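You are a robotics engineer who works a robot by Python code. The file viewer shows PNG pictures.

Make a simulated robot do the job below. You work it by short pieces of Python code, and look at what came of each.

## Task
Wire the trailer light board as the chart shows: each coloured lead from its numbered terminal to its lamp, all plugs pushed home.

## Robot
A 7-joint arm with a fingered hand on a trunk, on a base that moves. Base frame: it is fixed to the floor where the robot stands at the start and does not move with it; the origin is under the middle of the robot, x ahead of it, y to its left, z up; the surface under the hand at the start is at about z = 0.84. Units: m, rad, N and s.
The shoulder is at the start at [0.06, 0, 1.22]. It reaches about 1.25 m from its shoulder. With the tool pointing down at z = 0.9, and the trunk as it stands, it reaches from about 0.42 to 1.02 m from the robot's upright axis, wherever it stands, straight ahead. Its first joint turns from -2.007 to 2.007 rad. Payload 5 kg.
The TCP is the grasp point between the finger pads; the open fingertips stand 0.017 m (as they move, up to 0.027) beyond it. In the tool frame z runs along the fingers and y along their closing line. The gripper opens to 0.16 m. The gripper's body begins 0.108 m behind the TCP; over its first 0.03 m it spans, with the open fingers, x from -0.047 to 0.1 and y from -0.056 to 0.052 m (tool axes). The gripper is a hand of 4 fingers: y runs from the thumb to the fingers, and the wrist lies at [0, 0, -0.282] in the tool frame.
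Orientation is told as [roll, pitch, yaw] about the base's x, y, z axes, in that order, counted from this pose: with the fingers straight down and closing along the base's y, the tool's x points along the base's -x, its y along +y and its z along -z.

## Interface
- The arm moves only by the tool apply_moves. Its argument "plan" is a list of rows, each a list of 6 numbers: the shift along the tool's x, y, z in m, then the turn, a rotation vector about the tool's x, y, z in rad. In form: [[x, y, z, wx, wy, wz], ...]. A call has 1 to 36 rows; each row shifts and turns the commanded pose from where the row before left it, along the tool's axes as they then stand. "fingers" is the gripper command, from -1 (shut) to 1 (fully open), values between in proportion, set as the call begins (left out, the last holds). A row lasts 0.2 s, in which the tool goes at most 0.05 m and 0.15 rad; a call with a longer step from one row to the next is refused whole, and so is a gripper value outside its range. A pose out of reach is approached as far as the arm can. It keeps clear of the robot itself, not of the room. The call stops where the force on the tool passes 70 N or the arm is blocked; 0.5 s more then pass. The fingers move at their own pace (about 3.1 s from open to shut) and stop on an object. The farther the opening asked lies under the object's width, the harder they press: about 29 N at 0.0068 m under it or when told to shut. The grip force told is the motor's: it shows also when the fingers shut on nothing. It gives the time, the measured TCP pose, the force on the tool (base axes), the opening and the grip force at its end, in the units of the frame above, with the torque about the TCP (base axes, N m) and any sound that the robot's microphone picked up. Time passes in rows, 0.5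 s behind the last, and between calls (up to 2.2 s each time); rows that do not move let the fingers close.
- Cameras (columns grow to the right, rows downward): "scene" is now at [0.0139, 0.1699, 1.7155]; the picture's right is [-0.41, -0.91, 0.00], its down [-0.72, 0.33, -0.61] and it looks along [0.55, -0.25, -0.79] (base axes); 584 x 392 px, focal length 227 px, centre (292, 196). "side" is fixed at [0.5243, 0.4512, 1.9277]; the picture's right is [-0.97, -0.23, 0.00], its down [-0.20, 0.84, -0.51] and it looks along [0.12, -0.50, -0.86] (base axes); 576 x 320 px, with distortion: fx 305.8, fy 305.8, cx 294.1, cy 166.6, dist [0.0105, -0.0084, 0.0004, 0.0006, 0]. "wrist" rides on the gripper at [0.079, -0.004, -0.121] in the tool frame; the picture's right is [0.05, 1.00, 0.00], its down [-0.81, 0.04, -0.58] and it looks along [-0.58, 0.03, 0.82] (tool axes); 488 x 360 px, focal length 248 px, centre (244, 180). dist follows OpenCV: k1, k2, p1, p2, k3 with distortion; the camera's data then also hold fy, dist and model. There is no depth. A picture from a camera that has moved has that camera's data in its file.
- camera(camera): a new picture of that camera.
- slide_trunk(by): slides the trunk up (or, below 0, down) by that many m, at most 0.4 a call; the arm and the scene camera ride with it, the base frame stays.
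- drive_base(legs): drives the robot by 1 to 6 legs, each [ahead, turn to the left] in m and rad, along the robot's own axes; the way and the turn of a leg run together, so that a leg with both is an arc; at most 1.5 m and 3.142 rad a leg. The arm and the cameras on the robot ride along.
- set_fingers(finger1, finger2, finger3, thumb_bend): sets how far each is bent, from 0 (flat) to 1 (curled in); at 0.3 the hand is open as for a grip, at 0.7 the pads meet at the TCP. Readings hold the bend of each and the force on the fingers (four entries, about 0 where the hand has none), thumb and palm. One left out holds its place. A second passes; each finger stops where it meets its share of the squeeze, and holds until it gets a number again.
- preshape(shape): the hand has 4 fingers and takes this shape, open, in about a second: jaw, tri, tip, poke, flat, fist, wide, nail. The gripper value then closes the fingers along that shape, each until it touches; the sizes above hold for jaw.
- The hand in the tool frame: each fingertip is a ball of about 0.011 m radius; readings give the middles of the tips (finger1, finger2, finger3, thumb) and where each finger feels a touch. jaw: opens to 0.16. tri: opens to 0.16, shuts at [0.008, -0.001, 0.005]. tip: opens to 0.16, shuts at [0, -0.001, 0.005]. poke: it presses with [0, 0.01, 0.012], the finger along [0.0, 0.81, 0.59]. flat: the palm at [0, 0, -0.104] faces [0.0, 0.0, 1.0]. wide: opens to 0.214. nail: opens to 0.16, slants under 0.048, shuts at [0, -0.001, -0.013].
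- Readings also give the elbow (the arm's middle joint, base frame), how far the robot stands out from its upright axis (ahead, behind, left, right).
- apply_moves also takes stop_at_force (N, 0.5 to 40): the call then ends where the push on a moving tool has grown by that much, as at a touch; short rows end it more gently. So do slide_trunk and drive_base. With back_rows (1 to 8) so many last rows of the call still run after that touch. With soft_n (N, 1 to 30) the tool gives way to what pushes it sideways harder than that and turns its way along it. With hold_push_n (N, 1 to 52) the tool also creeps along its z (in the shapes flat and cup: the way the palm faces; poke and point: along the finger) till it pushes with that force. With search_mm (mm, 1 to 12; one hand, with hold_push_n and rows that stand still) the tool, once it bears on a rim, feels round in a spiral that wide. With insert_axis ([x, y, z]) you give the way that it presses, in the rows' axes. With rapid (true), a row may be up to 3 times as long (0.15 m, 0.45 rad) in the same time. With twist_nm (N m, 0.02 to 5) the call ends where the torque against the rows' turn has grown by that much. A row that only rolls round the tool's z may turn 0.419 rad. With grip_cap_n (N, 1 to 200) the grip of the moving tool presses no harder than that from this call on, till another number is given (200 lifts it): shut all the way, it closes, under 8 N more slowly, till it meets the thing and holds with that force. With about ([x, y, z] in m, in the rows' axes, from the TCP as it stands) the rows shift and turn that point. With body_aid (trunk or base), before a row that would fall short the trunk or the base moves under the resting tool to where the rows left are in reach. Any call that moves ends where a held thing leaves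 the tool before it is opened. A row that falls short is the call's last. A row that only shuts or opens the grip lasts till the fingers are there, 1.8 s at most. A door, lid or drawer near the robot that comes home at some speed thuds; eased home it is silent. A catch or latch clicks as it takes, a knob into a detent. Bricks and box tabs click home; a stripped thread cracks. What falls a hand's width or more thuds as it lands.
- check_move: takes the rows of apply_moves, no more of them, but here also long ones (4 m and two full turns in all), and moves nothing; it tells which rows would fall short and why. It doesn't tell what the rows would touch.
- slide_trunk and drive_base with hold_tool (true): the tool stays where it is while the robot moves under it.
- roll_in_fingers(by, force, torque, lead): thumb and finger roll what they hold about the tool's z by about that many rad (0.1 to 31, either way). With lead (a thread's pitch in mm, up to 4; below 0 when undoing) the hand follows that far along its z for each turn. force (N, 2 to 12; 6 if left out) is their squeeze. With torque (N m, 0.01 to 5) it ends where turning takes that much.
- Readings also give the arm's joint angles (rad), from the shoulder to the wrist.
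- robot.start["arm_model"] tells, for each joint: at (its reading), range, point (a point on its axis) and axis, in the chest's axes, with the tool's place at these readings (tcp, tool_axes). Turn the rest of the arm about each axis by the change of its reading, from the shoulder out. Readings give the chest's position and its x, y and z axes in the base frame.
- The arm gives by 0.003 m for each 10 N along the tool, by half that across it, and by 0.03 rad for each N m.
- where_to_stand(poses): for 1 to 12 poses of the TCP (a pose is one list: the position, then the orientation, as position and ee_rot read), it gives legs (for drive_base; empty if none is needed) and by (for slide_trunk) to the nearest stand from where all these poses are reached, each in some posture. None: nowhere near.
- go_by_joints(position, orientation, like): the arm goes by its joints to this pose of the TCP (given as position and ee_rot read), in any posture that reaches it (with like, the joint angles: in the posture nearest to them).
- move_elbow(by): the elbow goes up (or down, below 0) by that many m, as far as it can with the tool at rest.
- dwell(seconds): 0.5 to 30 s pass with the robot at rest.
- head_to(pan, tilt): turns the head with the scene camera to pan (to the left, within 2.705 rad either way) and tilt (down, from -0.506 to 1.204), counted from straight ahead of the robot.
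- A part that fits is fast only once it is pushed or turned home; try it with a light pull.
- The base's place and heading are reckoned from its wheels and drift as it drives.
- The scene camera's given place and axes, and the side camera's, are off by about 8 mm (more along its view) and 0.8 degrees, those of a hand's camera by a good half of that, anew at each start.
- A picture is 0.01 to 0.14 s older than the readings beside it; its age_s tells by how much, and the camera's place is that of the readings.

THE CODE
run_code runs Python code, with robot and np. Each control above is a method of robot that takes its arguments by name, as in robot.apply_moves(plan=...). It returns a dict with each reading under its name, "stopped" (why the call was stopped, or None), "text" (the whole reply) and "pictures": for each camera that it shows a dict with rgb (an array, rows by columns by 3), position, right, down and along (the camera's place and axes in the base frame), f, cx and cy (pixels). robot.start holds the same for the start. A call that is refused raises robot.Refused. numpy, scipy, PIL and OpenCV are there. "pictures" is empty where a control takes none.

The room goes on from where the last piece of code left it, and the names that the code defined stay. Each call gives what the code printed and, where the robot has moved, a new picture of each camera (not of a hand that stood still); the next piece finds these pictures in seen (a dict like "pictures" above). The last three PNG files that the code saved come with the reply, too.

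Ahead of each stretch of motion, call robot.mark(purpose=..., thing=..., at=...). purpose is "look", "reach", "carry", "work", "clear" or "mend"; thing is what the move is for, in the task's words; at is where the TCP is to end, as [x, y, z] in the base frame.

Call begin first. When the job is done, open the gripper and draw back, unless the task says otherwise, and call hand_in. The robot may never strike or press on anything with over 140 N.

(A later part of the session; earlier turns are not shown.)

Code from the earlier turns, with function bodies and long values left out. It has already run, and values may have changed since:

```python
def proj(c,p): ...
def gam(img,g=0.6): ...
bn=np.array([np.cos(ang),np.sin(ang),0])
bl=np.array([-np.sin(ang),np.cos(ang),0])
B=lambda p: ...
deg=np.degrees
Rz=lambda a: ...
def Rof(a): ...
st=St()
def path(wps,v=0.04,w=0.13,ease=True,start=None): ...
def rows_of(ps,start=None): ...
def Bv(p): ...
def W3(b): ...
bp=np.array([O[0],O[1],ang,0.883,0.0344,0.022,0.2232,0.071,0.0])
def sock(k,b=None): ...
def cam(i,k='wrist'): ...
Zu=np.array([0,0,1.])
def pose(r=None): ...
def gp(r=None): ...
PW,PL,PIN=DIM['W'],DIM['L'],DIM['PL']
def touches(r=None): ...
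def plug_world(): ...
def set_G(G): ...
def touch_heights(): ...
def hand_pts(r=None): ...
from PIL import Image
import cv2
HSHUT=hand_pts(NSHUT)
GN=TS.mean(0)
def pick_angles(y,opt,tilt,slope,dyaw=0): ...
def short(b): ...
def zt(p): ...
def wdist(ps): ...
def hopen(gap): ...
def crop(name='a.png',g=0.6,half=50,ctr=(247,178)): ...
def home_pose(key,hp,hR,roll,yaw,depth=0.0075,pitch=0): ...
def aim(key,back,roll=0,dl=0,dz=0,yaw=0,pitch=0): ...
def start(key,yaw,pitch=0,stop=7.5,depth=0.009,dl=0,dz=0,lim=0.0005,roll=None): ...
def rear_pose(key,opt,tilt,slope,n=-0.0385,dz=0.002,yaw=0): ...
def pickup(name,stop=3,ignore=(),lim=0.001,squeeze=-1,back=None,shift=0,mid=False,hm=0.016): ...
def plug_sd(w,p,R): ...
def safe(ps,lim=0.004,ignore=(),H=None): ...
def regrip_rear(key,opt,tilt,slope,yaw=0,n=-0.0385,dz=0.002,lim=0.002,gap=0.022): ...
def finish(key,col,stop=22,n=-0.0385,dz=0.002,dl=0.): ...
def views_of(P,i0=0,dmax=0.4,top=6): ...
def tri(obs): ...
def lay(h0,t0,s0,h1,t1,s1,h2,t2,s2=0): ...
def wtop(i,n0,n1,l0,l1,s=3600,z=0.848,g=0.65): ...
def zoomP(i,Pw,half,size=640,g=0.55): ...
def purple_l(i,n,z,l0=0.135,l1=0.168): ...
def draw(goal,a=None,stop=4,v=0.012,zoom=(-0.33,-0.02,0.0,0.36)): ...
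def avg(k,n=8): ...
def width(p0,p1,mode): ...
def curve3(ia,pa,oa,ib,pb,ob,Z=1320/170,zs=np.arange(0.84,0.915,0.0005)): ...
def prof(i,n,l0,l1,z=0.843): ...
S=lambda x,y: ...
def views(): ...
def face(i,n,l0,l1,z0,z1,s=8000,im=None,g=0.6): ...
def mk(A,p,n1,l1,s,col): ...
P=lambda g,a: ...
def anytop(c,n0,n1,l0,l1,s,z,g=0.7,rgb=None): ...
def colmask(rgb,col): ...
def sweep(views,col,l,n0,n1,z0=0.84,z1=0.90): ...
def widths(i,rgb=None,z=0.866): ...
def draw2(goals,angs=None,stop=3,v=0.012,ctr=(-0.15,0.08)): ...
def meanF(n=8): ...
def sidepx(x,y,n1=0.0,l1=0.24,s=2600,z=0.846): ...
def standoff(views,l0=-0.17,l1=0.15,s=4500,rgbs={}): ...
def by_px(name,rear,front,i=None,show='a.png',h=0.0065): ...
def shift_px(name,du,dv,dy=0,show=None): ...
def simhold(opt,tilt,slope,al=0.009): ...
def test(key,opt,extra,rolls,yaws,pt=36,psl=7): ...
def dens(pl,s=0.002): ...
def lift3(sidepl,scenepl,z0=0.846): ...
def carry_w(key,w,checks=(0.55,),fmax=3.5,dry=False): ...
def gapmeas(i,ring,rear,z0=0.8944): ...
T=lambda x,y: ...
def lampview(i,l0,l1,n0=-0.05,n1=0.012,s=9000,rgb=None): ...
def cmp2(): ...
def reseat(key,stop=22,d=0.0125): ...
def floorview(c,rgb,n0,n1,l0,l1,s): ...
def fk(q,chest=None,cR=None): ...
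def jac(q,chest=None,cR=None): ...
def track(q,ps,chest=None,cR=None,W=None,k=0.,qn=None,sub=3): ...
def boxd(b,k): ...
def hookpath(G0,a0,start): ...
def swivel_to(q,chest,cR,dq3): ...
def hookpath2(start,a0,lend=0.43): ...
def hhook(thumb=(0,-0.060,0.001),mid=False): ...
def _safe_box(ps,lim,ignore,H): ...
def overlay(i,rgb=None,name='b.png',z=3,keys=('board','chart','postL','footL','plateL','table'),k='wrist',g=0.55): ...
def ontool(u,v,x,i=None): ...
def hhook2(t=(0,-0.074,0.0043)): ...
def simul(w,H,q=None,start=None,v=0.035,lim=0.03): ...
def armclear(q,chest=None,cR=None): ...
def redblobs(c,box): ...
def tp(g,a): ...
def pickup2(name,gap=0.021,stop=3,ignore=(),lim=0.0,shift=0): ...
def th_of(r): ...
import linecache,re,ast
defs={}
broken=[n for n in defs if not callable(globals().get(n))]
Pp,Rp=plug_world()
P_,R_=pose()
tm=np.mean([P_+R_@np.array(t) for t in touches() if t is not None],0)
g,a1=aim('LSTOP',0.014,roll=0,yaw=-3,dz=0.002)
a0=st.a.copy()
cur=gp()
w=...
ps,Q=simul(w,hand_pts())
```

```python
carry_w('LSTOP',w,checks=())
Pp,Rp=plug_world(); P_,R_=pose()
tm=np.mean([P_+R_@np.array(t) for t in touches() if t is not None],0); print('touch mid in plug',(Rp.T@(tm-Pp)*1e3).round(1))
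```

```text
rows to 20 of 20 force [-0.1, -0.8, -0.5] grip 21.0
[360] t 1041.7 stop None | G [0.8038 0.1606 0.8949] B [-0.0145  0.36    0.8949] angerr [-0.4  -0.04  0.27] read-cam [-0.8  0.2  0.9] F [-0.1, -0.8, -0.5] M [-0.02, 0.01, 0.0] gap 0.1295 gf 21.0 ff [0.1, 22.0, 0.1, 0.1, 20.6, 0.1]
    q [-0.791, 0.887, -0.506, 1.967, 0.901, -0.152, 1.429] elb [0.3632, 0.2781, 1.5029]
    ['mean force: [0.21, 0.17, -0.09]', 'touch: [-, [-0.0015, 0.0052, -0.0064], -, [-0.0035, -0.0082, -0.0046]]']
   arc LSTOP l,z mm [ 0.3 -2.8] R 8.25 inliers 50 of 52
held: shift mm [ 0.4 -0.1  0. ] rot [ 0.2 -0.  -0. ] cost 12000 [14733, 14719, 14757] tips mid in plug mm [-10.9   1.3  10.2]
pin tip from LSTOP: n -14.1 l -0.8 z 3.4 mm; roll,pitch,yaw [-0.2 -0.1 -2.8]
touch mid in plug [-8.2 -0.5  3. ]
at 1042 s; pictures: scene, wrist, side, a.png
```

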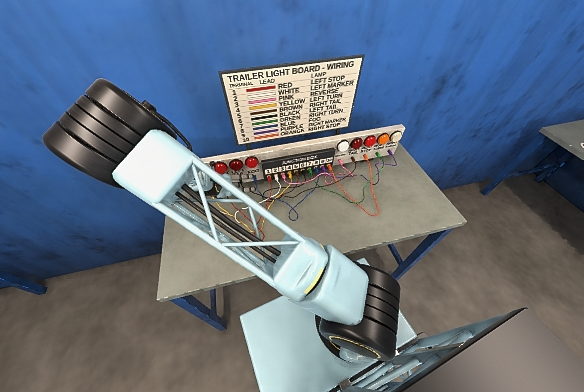

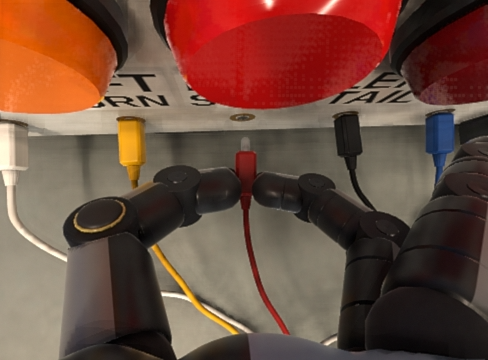

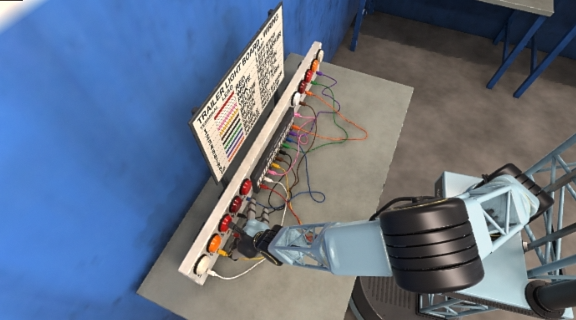

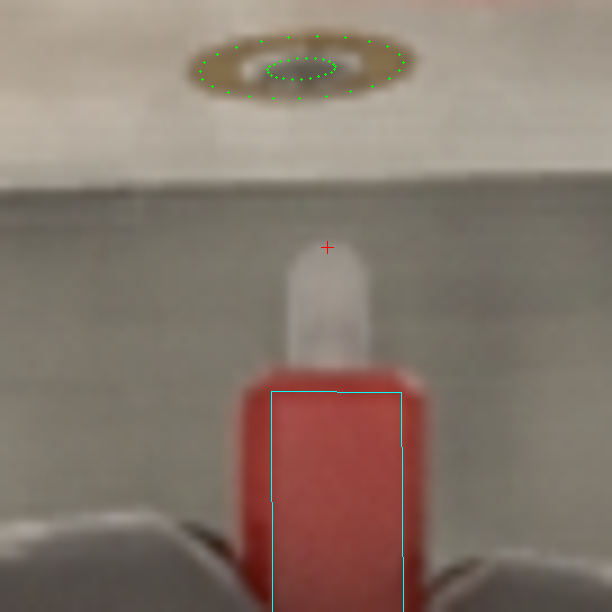

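```python
st.soff=0.0003*bl
d=start('LSTOP',-3,roll=0)
```

```text
[361] t 1044.0 stop stopped in row 9: the force on the tool changed by as much as was asked; the commanded pose now lies on the row's line, as far along as the tool got | G [0.8223 0.1589 0.8965] B [0.004  0.3615 0.8965] angerr [ 0.16 -0.41 -0.19] read-cam [-0.9 -0.3 -0.2] F [-0.6, -1.3, -0.2] M [0.04, -0.01, -0.02] gap 0.1294 gf 21.3 ff [0.1, 22.0, 0.0, 0.0, 20.2, 0.0]
    q [-0.784, 0.906, -0.524, 1.925, 0.915, -0.122, 1.424] elb [0.3681, 0.2772, 1.4976]
    ['touch: [-, [-0.0023, 0.0043, -0.0058], -, [-0.0017, -0.0087, -0.0044]]', "stopped in row 9: the force on the tool changed by as much as was asked; the commanded pose now lies on the row's line, as far along as the tool got"]
   arc: too few points 0
   socket offset from 0 neighbours [0. 0.]
pin tip from LSTOP: n 4.0 l 1.1 z 2.1 mm; roll,pitch,yaw [ 0.3 -0.4 -3.2]
at 1044 s; pictures: scene, wrist, side, a.png
```

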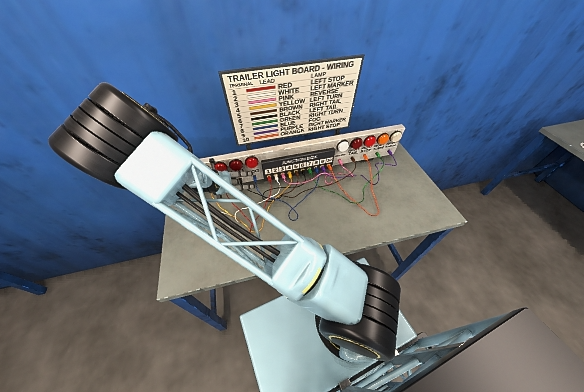

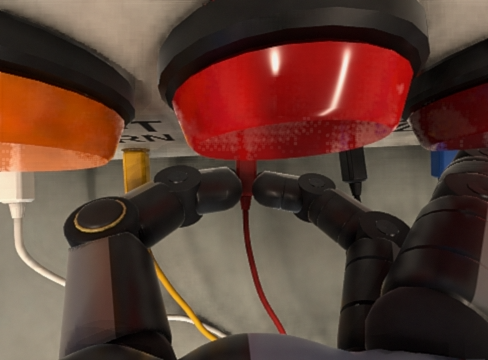

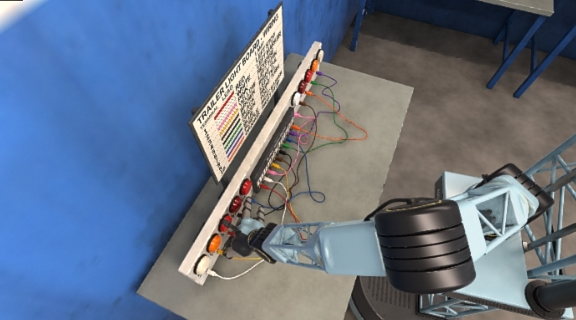

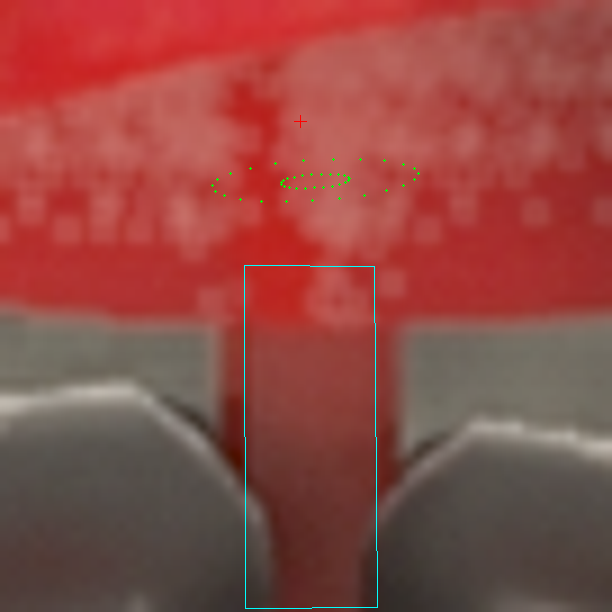

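```python
cmp2()
st.soff=0.0008*bl+0.0008*Zu
for t,s,ya,dz in [(46,-7,0,0.003),(46,-4,-1,0.003),(46,0,-1.5,0.003),(48,-7,-1,0.003)]:
    out=[]
    for n,H in [(-0.039,hopen(0.022)),(-0.029,HSHUT)]:
        g,a=rear_pose('LSTOP','B',t,s,n=n,yaw=ya,dz=dz); out.append(short(safe([(g-Rof(a)@GN,Rof(a))],0.012,(),H)))
    print(t,s,ya,dz,out)
```

```text
46 -7 0 0.003 [{'f1-plugFOG': 3.1, 'f2-plugLTAIL': 9.3, 'th-plugLTURN': 5.4, 'th2-plugLTURN': 3.9}, {'f1-board': 6.3, 'f1-plugFOG': 3.5, 'f2-plugLTAIL': 11.6, 'th-plugLTURN': 10.8, 'th2-plugLTURN': 7.7}]
46 -4 -1 0.003 [{'f1-plugFOG': 9.2, 'f2-plugLTAIL': 10.5, 'th-plugLTURN': 3.6, 'th2-plugLTURN': 2.1}, {'f1-board': 8.5, 'f1-plugFOG': 9.6, 'th-plugLTURN': 9.7, 'th2-plugLTURN': 5.4}]
46 0 -1.5 0.003 [{'th-plugLTURN': 1.9, 'th2-plugLTURN': 0.4}, {'f1-board': 9.6, 'th-plugLTURN': 8.6, 'th2-plugLTURN': 2.8}]
48 -7 -1 0.003 [{'f1-plugFOG': 3.3, 'f2-plugLTAIL': 9.9, 'th-plugLTURN': 5.1, 'th2-plugLTURN': 3.6}, {'f1-board': 9.6, 'f1-plugFOG': 3.7, 'th-plugLTURN': 10.7, 'th2-plugLTURN': 7.2}]
at 1044 s; pictures: a.png
```

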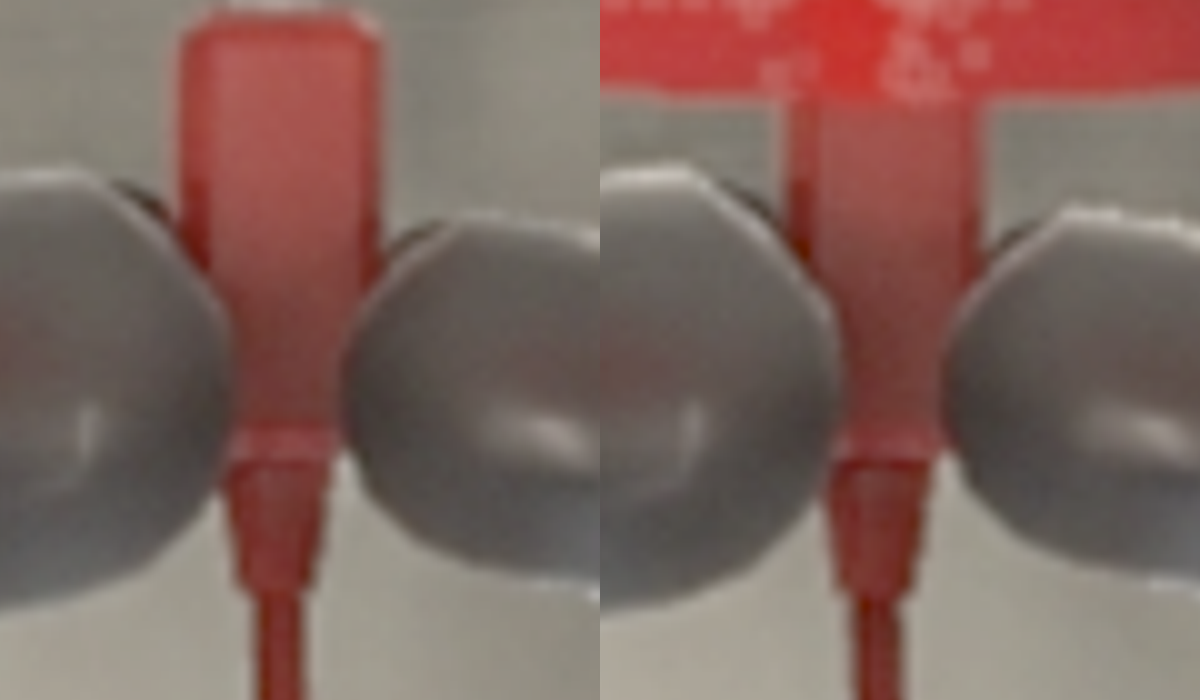

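```python
so=st.soff.copy()
regrip_rear('LSTOP','B',46,-6,yaw=-0.5,n=-0.039,dz=0.003,lim=0.0015); st.soff=so
```

```text
[362] t 1047.1 stop None | G [0.7807 0.1686 0.8988] B [-0.0387  0.364   0.8988] angerr [0.03 0.23 0.17] read-cam [-0.9  1.7 -0.8] F [0.4, -0.3, 0.5] M [-0.03, 0.05, 0.05] gap 0.022 gf 0.1 ff [0.1, 0.1, 0.0, 0.0, 0.1, 0.0]
    q [-0.534, 0.85, -0.204, 2.028, 0.641, -0.48, 1.593] elb [0.4121, 0.1991, 1.5143]
   arc LSTOP l,z mm [1.1 0. ] R 8.25 inliers 32 of 33
   tips [[-39.4, -20.8, 1.9], [-39.0, 24.6, 6.3]]
at 1047 s; pictures: scene, wrist, side, a.png
```

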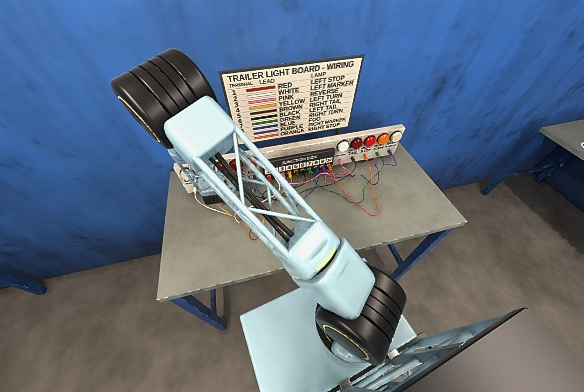

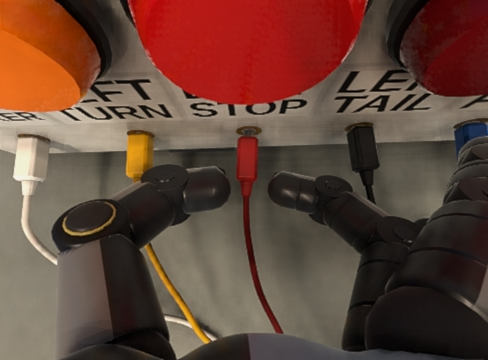

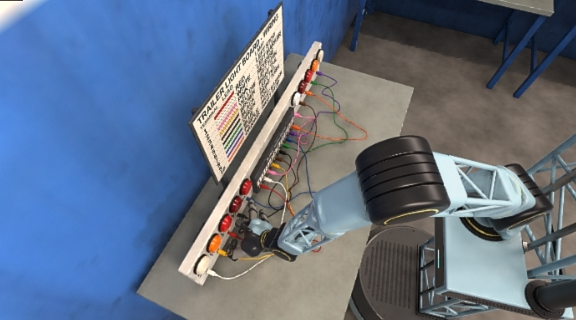

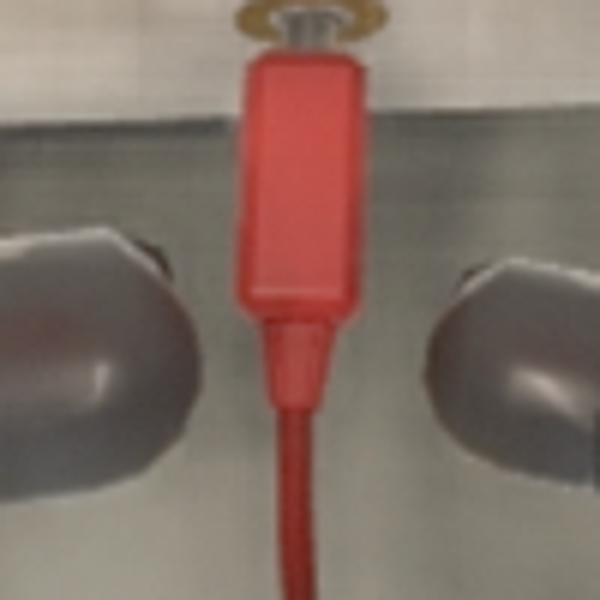

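```python
st.soff=0.0011*bl+0.0005*Zu
finish('LSTOP','red',stop=23,n=-0.039,dz=0.002,dl=0.0005)
```

```text
trim mm [-0.3 -1.  -1.8]
   squeeze 17.8 [0.07, 0.74, 0.06, 0.59]
[363] t 1049.4 stop None | G [0.7793 0.1673 0.8966] B [-0.0399  0.3624  0.8966] angerr [0.1  0.27 0.24] read-cam [-1.2  0.7 -0.1] F [-0.8, 1.5, 0.2] M [-0.07, 0.01, 0.04] gap 0.13 gf 14.6 ff [0.0, 14.5, 0.1, 0.0, 14.8, 0.1]
    q [-0.531, 0.853, -0.201, 2.028, 0.637, -0.485, 1.597] elb [0.4127, 0.1976, 1.5128]
    ['mean force: [-1.07, 0.71, 0.59]', 'touch: [-, [0.0011, 0.005, -0.0029], -, [0.0061, -0.0083, -0.0031]]']
   pinch at [-31.    0.7  -2.6] centring [-0.6  2.4]
[364] t 1051.7 stop stopped in row 9: the force on the tool changed by as much as was asked; the commanded pose now lies on the row's line, as far along as the tool got | G [0.7863 0.1678 0.8973] B [-0.033   0.3641  0.8973] angerr [0.05 0.35 0.41] read-cam [-1.1 -0.9 -1.7] F [-6.1, 0.1, 1.2] M [-0.05, -0.05, 0.01] gap 0.1298 gf 18.1 ff [0.0, 18.6, 0.0, 0.1, 17.2, 0.0]
    q [-0.52, 0.853, -0.199, 2.016, 0.632, -0.476, 1.587] elb [0.4144, 0.1942, 1.5095]
    ['touch: [-, [0.0021, 0.006, -0.0053], -, [0.0047, -0.0064, -0.004]]', 'heard: snap', "stopped in row 9: the force on the tool changed by as much as was asked; the commanded pose now lies on the row's line, as far along as the tool got"]
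   moved n,l,z mm [6.8 1.6 0.7] SNAP
[365] t 1052.5 stop None | G [0.7824 0.1663 0.8975] B [-0.0366  0.3619  0.8975] angerr [0.02 0.48 0.31] read-cam [-0.9  1.3 -0.1] F [2.6, 0.0, 1.6] M [0.0, 0.08, 0.08] gap 0.1299 gf 14.1 ff [0.1, 14.0, 0.0, 0.0, 14.0, 0.0]
    q [-0.522, 0.852, -0.195, 2.023, 0.634, -0.482, 1.587] elb [0.4121, 0.1957, 1.5143]
    ['mean force: [3.71, -0.53, 1.09]', 'touch: [-, [0.003, 0.0051, -0.0027], -, [0.0019, -0.0083, -0.0012]]']
   pull N 2.6 hand came back mm 3.6
at 1053 s; pictures: scene, wrist, side, a.png
```

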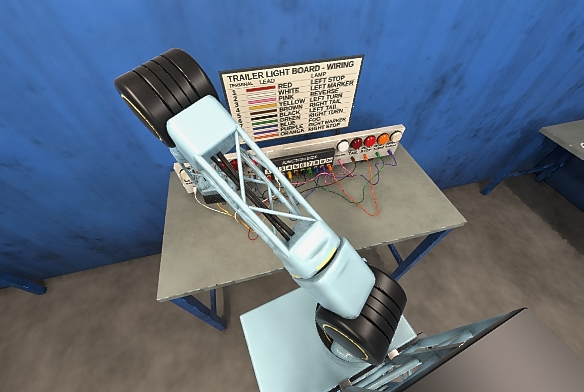

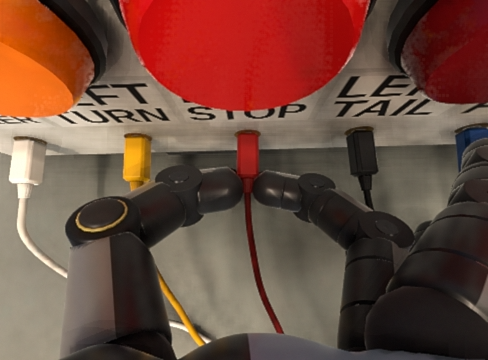

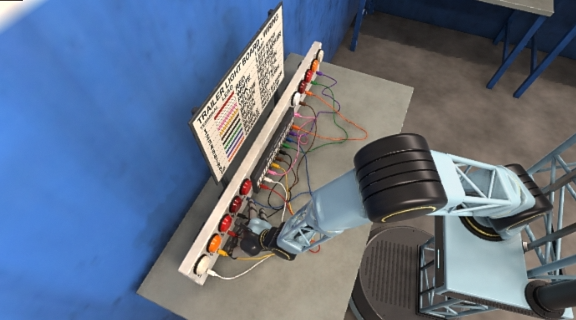

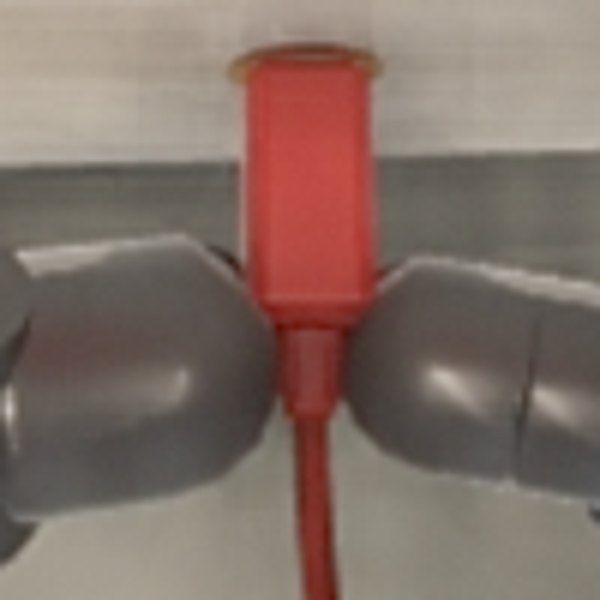

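```python
rgb=avg('wrist',10); AV={st.i:rgb}
A=[lampview(i,0.19,0.53,n0=-0.045,n1=0.012,s=4200,rgb=AV.get(i)) for i in (360,362,364,365)]
Image.fromarray(np.vstack(A)).save('a.png')
def sockcrop(i,key,rgb=None,half=22,z=10,g=0.5):
    c=cam(i); u,v=proj(c,sock(key)-bn*0.006); im=Image.fromarray(gam(c['rgb'] if rgb is None else rgb,g))
    return np.array(im.crop((int(u)-half,int(v)-half,int(u)+half,int(v)+half)).resize((2*half*z,)*2,Image.BICUBIC))
Image.fromarray(np.vstack([np.hstack([sockcrop(365,k,rgb,z=7) for k in ('LMARK','LTURN','LSTOP','LTAIL')]),np.hstack([sockcrop(360,'LTURN',z=7),sockcrop(364,'LSTOP',z=7),sockcrop(360,'LTAIL',z=7),sockcrop(360,'FOG',z=7)])])).save('b.png')
```

```text
at 1053 s; pictures: a.png, b.png
```

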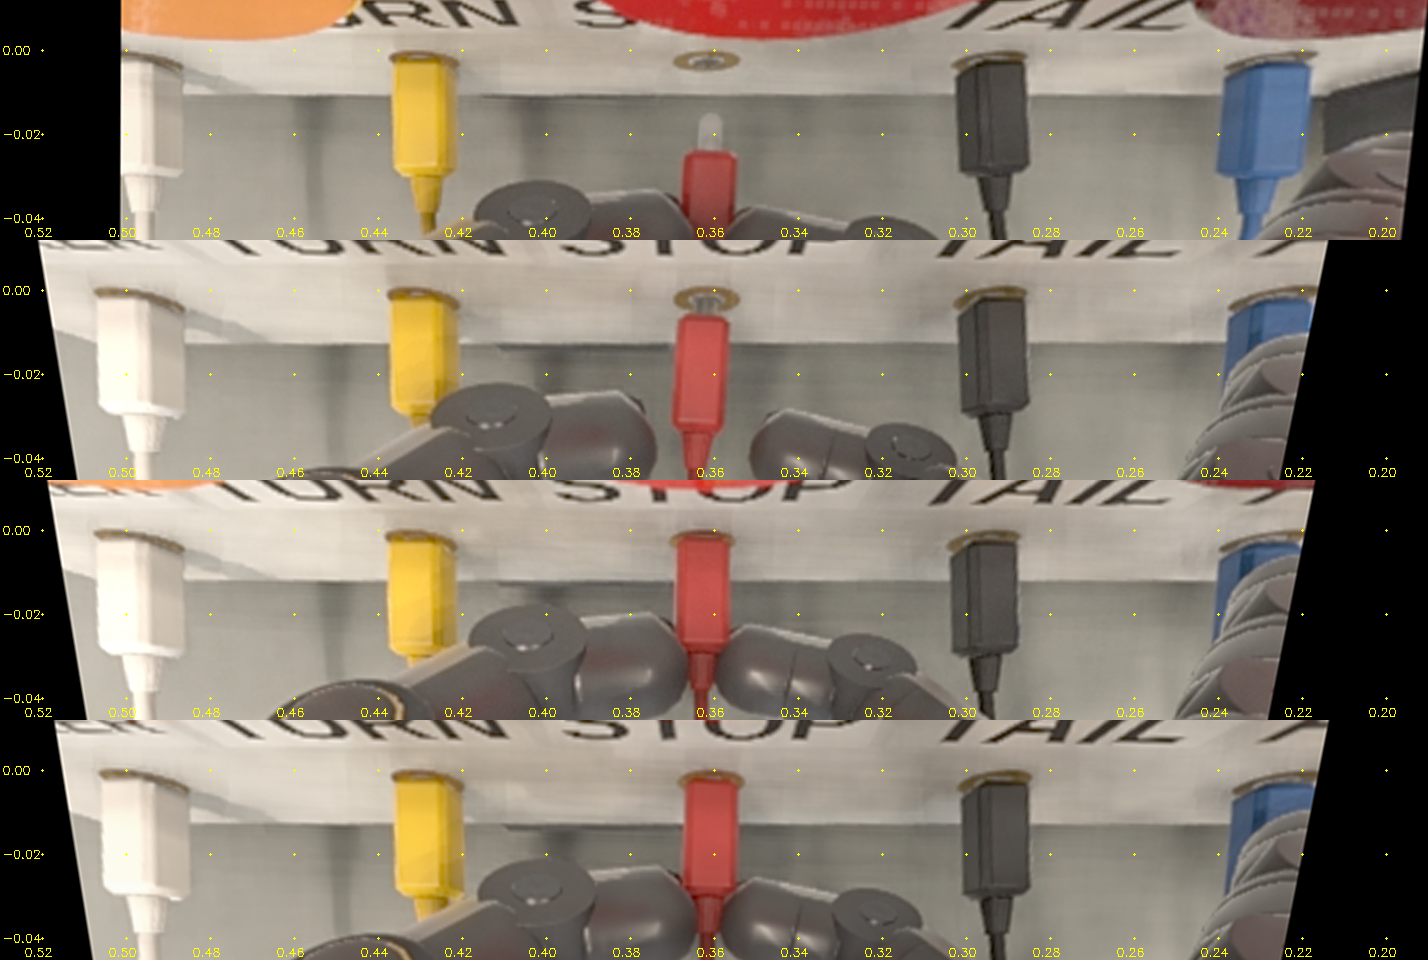

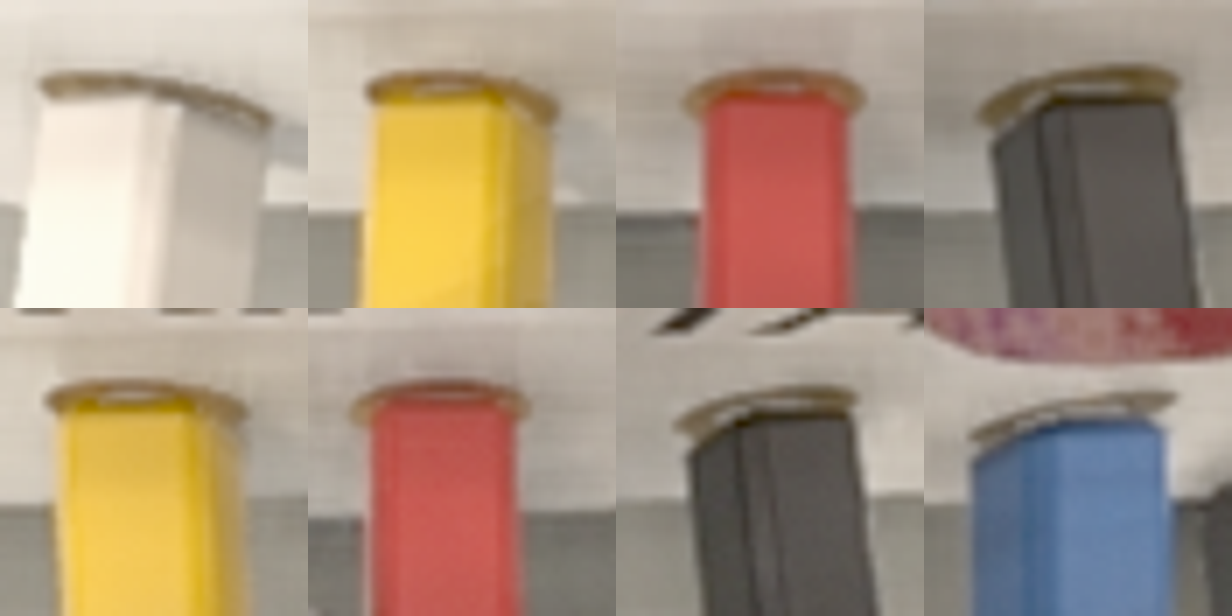

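```python
A=[anytop(cam(i),-0.058,-0.016,-0.11,0.135,5800,0.8975,g=0.5) for i in (350,351,355,356)]
Image.fromarray(np.vstack(A)).save('a.png')
for k in (5,): print(views_of(sock(k)-bn*0.015,i0=200,dmax=0.25,top=14))
```

```text
[(0.195, 231, 32, 229), (0.221, 216, 355, 164), (0.222, 215, 358, 169), (0.223, 213, 356, 164), (0.223, 214, 356, 164), (0.228, 233, 36, 190), (0.232, 217, 333, 121), (0.244, 350, 395, 131), (0.245, 351, 405, 157), (0.249, 354, 379, 166)]
at 1053 s; pictures: a.png
```

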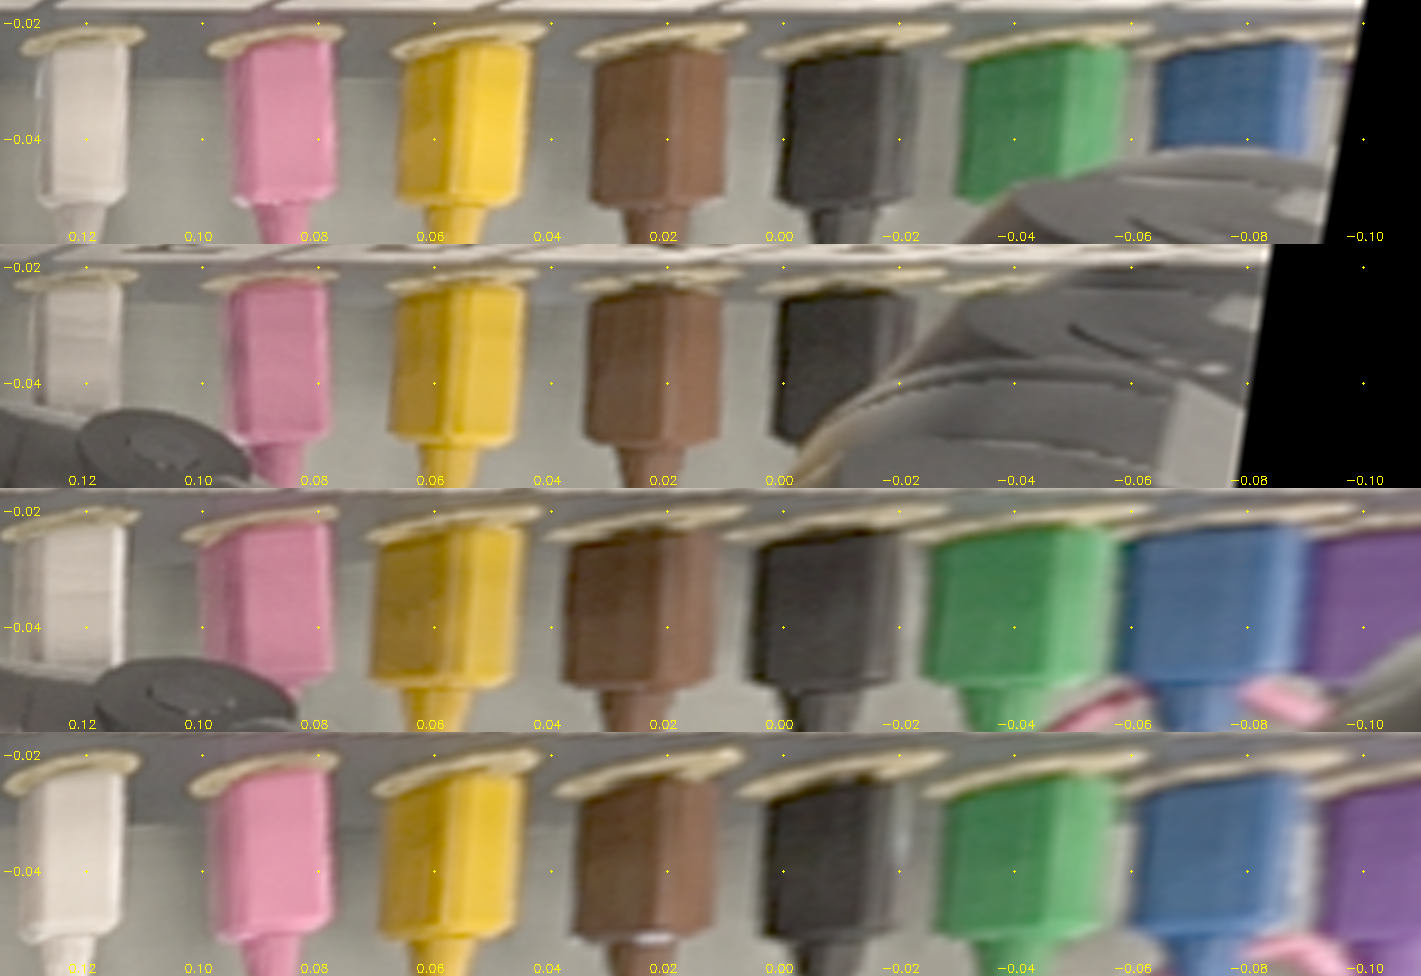

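```python
c=cam(351); print(B(np.array(c['position'])))
Image.fromarray(gam(c['rgb'],0.45)).resize((1440,480),Image.BICUBIC,box=(275,125,455,185)).save('a.png')
for i in (213,214,215,216,217,231): print(i,B(np.array(cam(i)['position'])).round(3))
A=[anytop(cam(i),-0.058,-0.016,-0.11,0.135,5800,0.8975,g=0.5) for i in (214,216,217,231)]
Image.fromarray(np.vstack(A)).save('b.png')
```

```text
[-0.0494  0.2067  1.0489]
213 [-0.062  0.195  1.027]
214 [-0.062  0.194  1.027]
215 [-0.058  0.195  1.025]
216 [-0.061  0.193  1.027]
217 [-0.069  0.186  1.05 ]
231 [-0.125 -0.093  1.029]
at 1053 s; pictures: a.png, b.png
```

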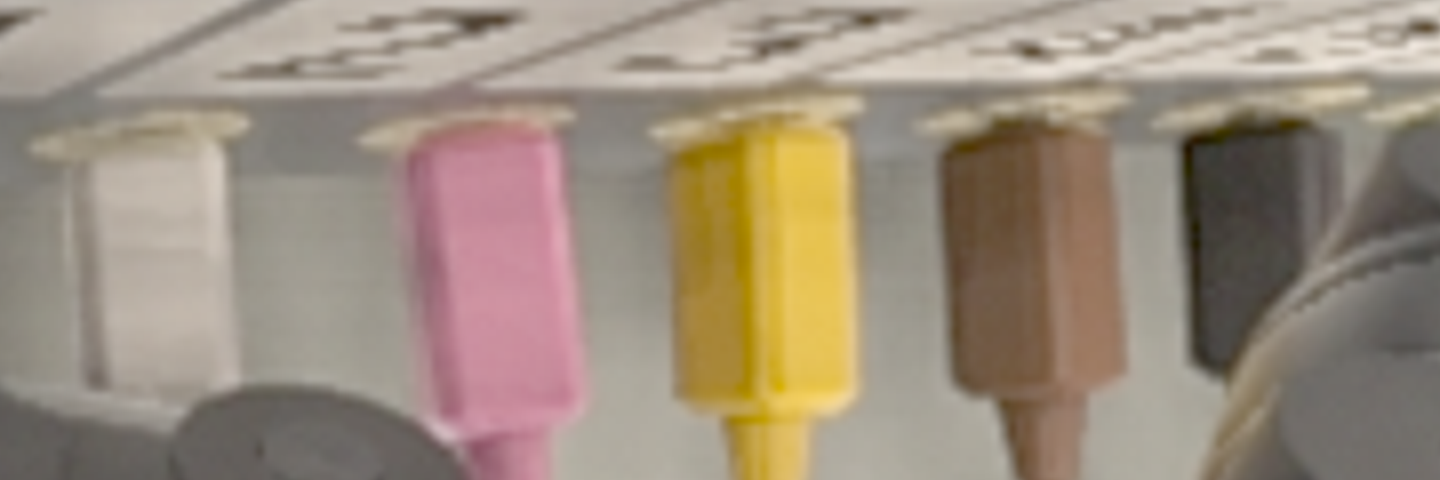

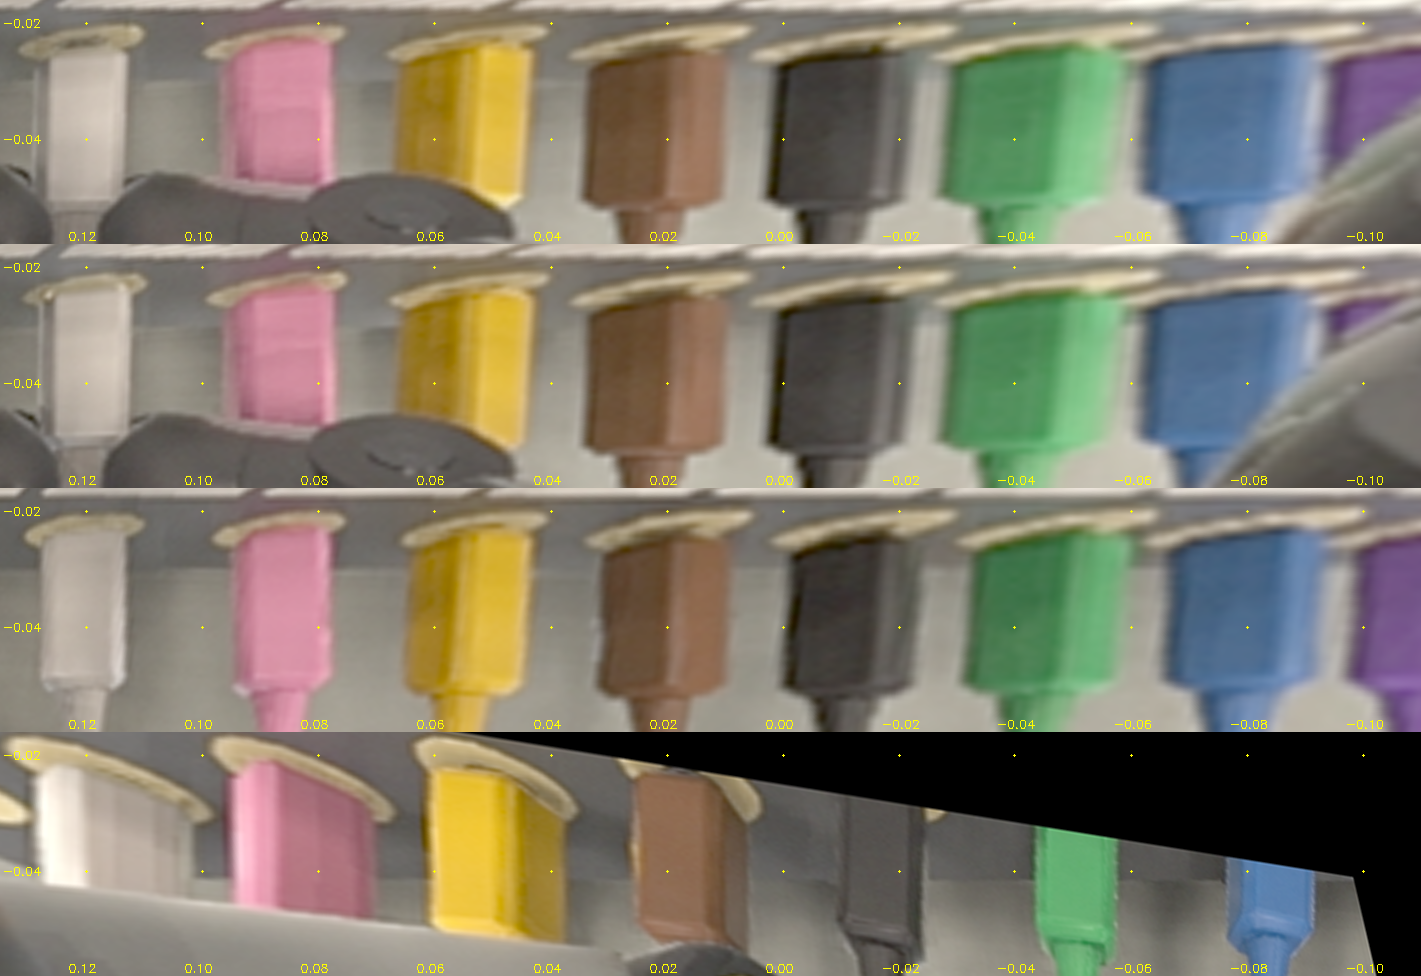

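```python
HF=hopen(0.001)
def home_c(k): return sock(k)-bn*(0.001+PL/2)
def fork_pose(k,tilt,slope,yaw,n,dz,dl=0.):
    a=pick_angles(deg(bp[2])+yaw,'B',tilt,slope); return sock(k)+bn*n+Zu*dz+bl*dl,a
def fork_clear(k,g,a,H=None):
    H=H or HF; P0=g-Rof(a)@GN; R=Rof(a); out=_safe_box([(P0,R)],0.01,(),H); out={kk:round(v[0]*1e3,1) for kk,v in out.items()}
    for nm,h in H.items():
        w_=P0+h[:,:3]@R.T
        for j in list(range(1,11))+['FOG','REV']:
            d=(plug_sd(w_,home_c(j),Rz(bp[2]))-h[:,3]).min()
            if d<0.006: out[f'{nm}-{j}']=round(d*1e3,1)
    b=Bv(P0+HF['f3'][:,:3]@R.T); j=np.argmin(b[:,2]-HF['f3'][:,3]); out['f3low']=(b[j]-[0,0,HF['f3'][j,3]]).round(3).tolist()
    return out
for tilt,slope,yaw in [(36,0,-2),(36,3,-2),(40,0,-1),(40,3,-1),(32,3,-3),(32,5,-3),(28,4,-4)]:
    g,a=fork_pose(5,tilt,slope,yaw,-0.0365,0.011); print(tilt,slope,yaw,fork_clear(5,g,a))
```

```text
36 0 -2 {'f2-5': np.float64(3.0), 'f2-6': np.float64(4.4), 'th-4': np.float64(-0.9), 'th-5': np.float64(0.4), 'th2-4': np.float64(-1.4), 'f3low': [-0.093, -0.108, 0.886]}
36 3 -2 {'f2-5': np.float64(3.3), 'f2-6': np.float64(5.8), 'th-4': np.float64(-2.4), 'th-5': np.float64(0.1), 'th2-4': np.float64(-3.3), 'f3low': [-0.093, -0.109, 0.893]}
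40 0 -1 {'f2-5': np.float64(2.8), 'f2-6': np.float64(4.0), 'th-4': np.float64(-0.9), 'th-5': np.float64(0.5), 'th2-4': np.float64(-1.4), 'f3low': [-0.09, -0.109, 0.884]}
40 3 -1 {'f2-5': np.float64(3.1), 'f2-6': np.float64(5.5), 'th-4': np.float64(-2.4), 'th-5': np.float64(0.2), 'th2-4': np.float64(-3.3), 'f3low': [-0.09, -0.109, 0.891]}
32 3 -3 {'f2-5': np.float64(3.4), 'th-4': np.float64(-2.3), 'th-5': np.float64(-0.1), 'th2-4': np.float64(-3.2), 'f3low': [-0.096, -0.108, 0.895]}
32 5 -3 {'f2-5': np.float64(3.6), 'th-4': np.float64(-3.3), 'th-5': np.float64(-0.3), 'th2-4': np.float64(-4.5), 'f3low': [-0.096, -0.108, 0.9]}
28 4 -4 {'f2-5': np.float64(3.6), 'th-4': np.float64(-2.8), 'th-5': np.float64(-0.4), 'th2-4': np.float64(-3.8), 'f3low': [-0.098, -0.107, 0.899]}
at 1053 s; pictures: none, as the robot has not moved
```

```python
for tilt,slope,yaw,dz in [(36,-3,-2,.011),(36,-4,-2,.011),(36,-5,-2,.011),(38,-4,-2,.0115)]:
    for k in (6,4):
        g,a=fork_pose(k,tilt,slope,yaw,-0.0355,dz); print(k,tilt,slope,yaw,{kk:(float(v) if not isinstance(v,list) else v) for kk,v in fork_clear(k,g,a).items()})
set_G(GN); cur=gp(); print(B(cur),st.a)
g,a=fork_pose(6,37,-4,-2,-0.047,0.016)
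w=[(cur-bn*0.018+Zu*0.022,st.a.copy()),(W3([-0.075,0.30,0.945]),st.a*0.7+a*0.3),(W3([-0.085,0.06,0.95]),a),(g+Zu*0.015-bn*0.004,a),(g,a)]
ps,Q=simul(w,hopen(0.026),lim=0.02); print(Q[::4].round(2)); print(robot.check_move(plan=rows_of(path(w,0.04,0.13)))['text'][:200])
```

```text
6 36 -3 -2 {'f2-6': 2.0, 'f2-7': 2.6, 'th-5': 0.5, 'th-6': 0.0, 'th2-5': 0.3, 'f3low': [-0.092, -0.142, 0.88]}
4 36 -3 -2 {'f2-4': 2.0, 'f2-5': 2.6, 'th-3': 0.5, 'th-4': 0.0, 'th2-3': 0.3, 'f3low': [-0.092, -0.074, 0.88]}
6 36 -4 -2 {'f2-6': 1.9, 'f2-7': 2.1, 'th-5': 0.9, 'th-6': 0.1, 'th2-5': 0.9, 'f3low': [-0.092, -0.142, 0.877]}
4 36 -4 -2 {'f2-4': 1.9, 'f2-5': 2.1, 'th-3': 0.9, 'th-4': 0.1, 'th2-3': 0.9, 'f3low': [-0.092, -0.073, 0.877]}
6 36 -5 -2 {'f2-6': 1.8, 'f2-7': 1.6, 'th-5': 1.3, 'th-6': 0.3, 'th2-5': 1.6, 'f3low': [-0.092, -0.141, 0.875]}
4 36 -5 -2 {'f2-4': 1.8, 'f2-5': 1.6, 'th-3': 1.3, 'th-4': 0.3, 'th2-3': 1.6, 'f3low': [-0.092, -0.073, 0.875]}
6 38 -4 -2 {'f2-6': 2.1, 'f2-7': 2.5, 'th-5': 1.3, 'th-6': 0.4, 'th2-5': 1.4, 'f3low': [-0.092, -0.141, 0.877]}
4 38 -4 -2 {'f2-4': 2.1, 'f2-5': 2.5, 'th-3': 1.3, 'th-4': 0.4, 'th2-3': 1.4, 'f3low': [-0.092, -0.073, 0.877]}
[-0.0366  0.3619  0.8975] [-191.2149  -46.       -5.1516    3.    ]
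15 {'chart': 0.232, 'board': 0.197, 'wall': 0.408, 'lampsL': 0.178, 'postL': 0.27} [ 0.31  0.71 -0.03  2.22 -0.18 -0.44  1.68] min q4 2.05
    {'f1-plugFOG': (15, 0), 'f2-plugLTAIL': (16, 0), 'f2-plugLSTOP': (11, 0), 'th-plugLTURN': (12, 0), 'th-plugLSTOP': (15, 0), 'th2-plugLTURN': (11, 0), 'f2-plug7': (4, 14), 'th-plug5': (3, 14), 'th-plug6': (13, 14), 'th2-plug4': (10, 14), 'th2-plug5': (9, 14), 'f1-plug10': (16, 14), 'f2-plug6': (15, 14), 'f2-plug8': (17, 14), 'th-plug4': (12, 14)}
[[-0.54  0.83 -0.2   2.05  0.65 -0.48  1.58]
 [-0.37  0.67 -0.18  2.22  0.46 -0.45  1.6 ]
 [-0.06  0.61 -0.12  2.3   0.16 -0.41  1.64]
 [ 0.29  0.65 -0.03  2.25 -0.16 -0.4   1.68]]
every row is in reach
fingertips at the last pose, as now bent (base frame): [[0.675, -0.33, 0.929], [0.683, -0.214, 0.908], [0.629, -0.318, 0.893], [0.689, -0.187, 0.91]]
at 1053 s; pictures: scene, wrist, side
```

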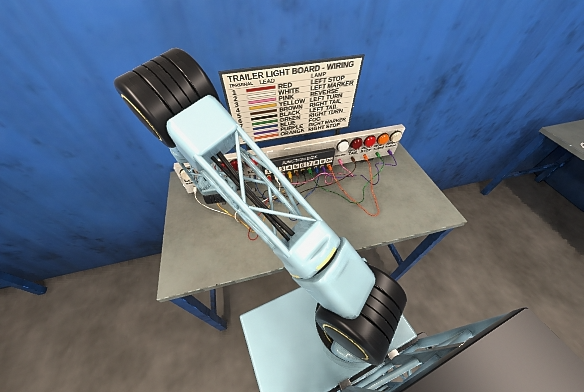

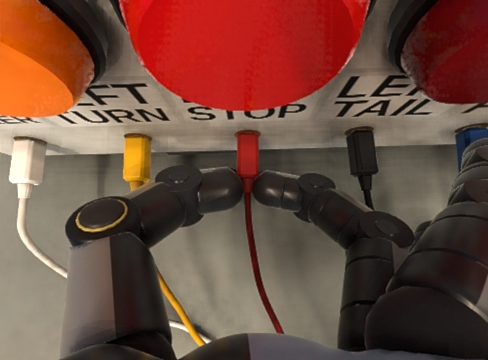

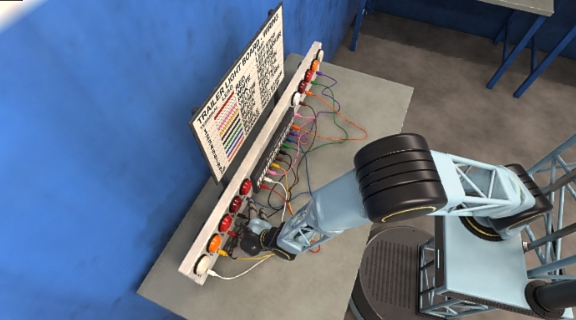

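```python
rs=avg('scene',8); rd=avg('side',8)
A=[anytop(cam(st.i,k),-0.2,0.0,-0.28,0.1,3600,0.88,rgb=r_) for k,r_ in (('side',rd),('scene',rs))]
for im_ in A:
    for l_ in (-0.142,-0.108,-0.074): cv2.circle(im_,(int((0.1-l_)*3600),int(0.097*3600)),int(0.011*3600),(0,255,255),1)
Image.fromarray(np.vstack(A)).save('a.png')
```

```text
at 1053 s; pictures: a.png
```

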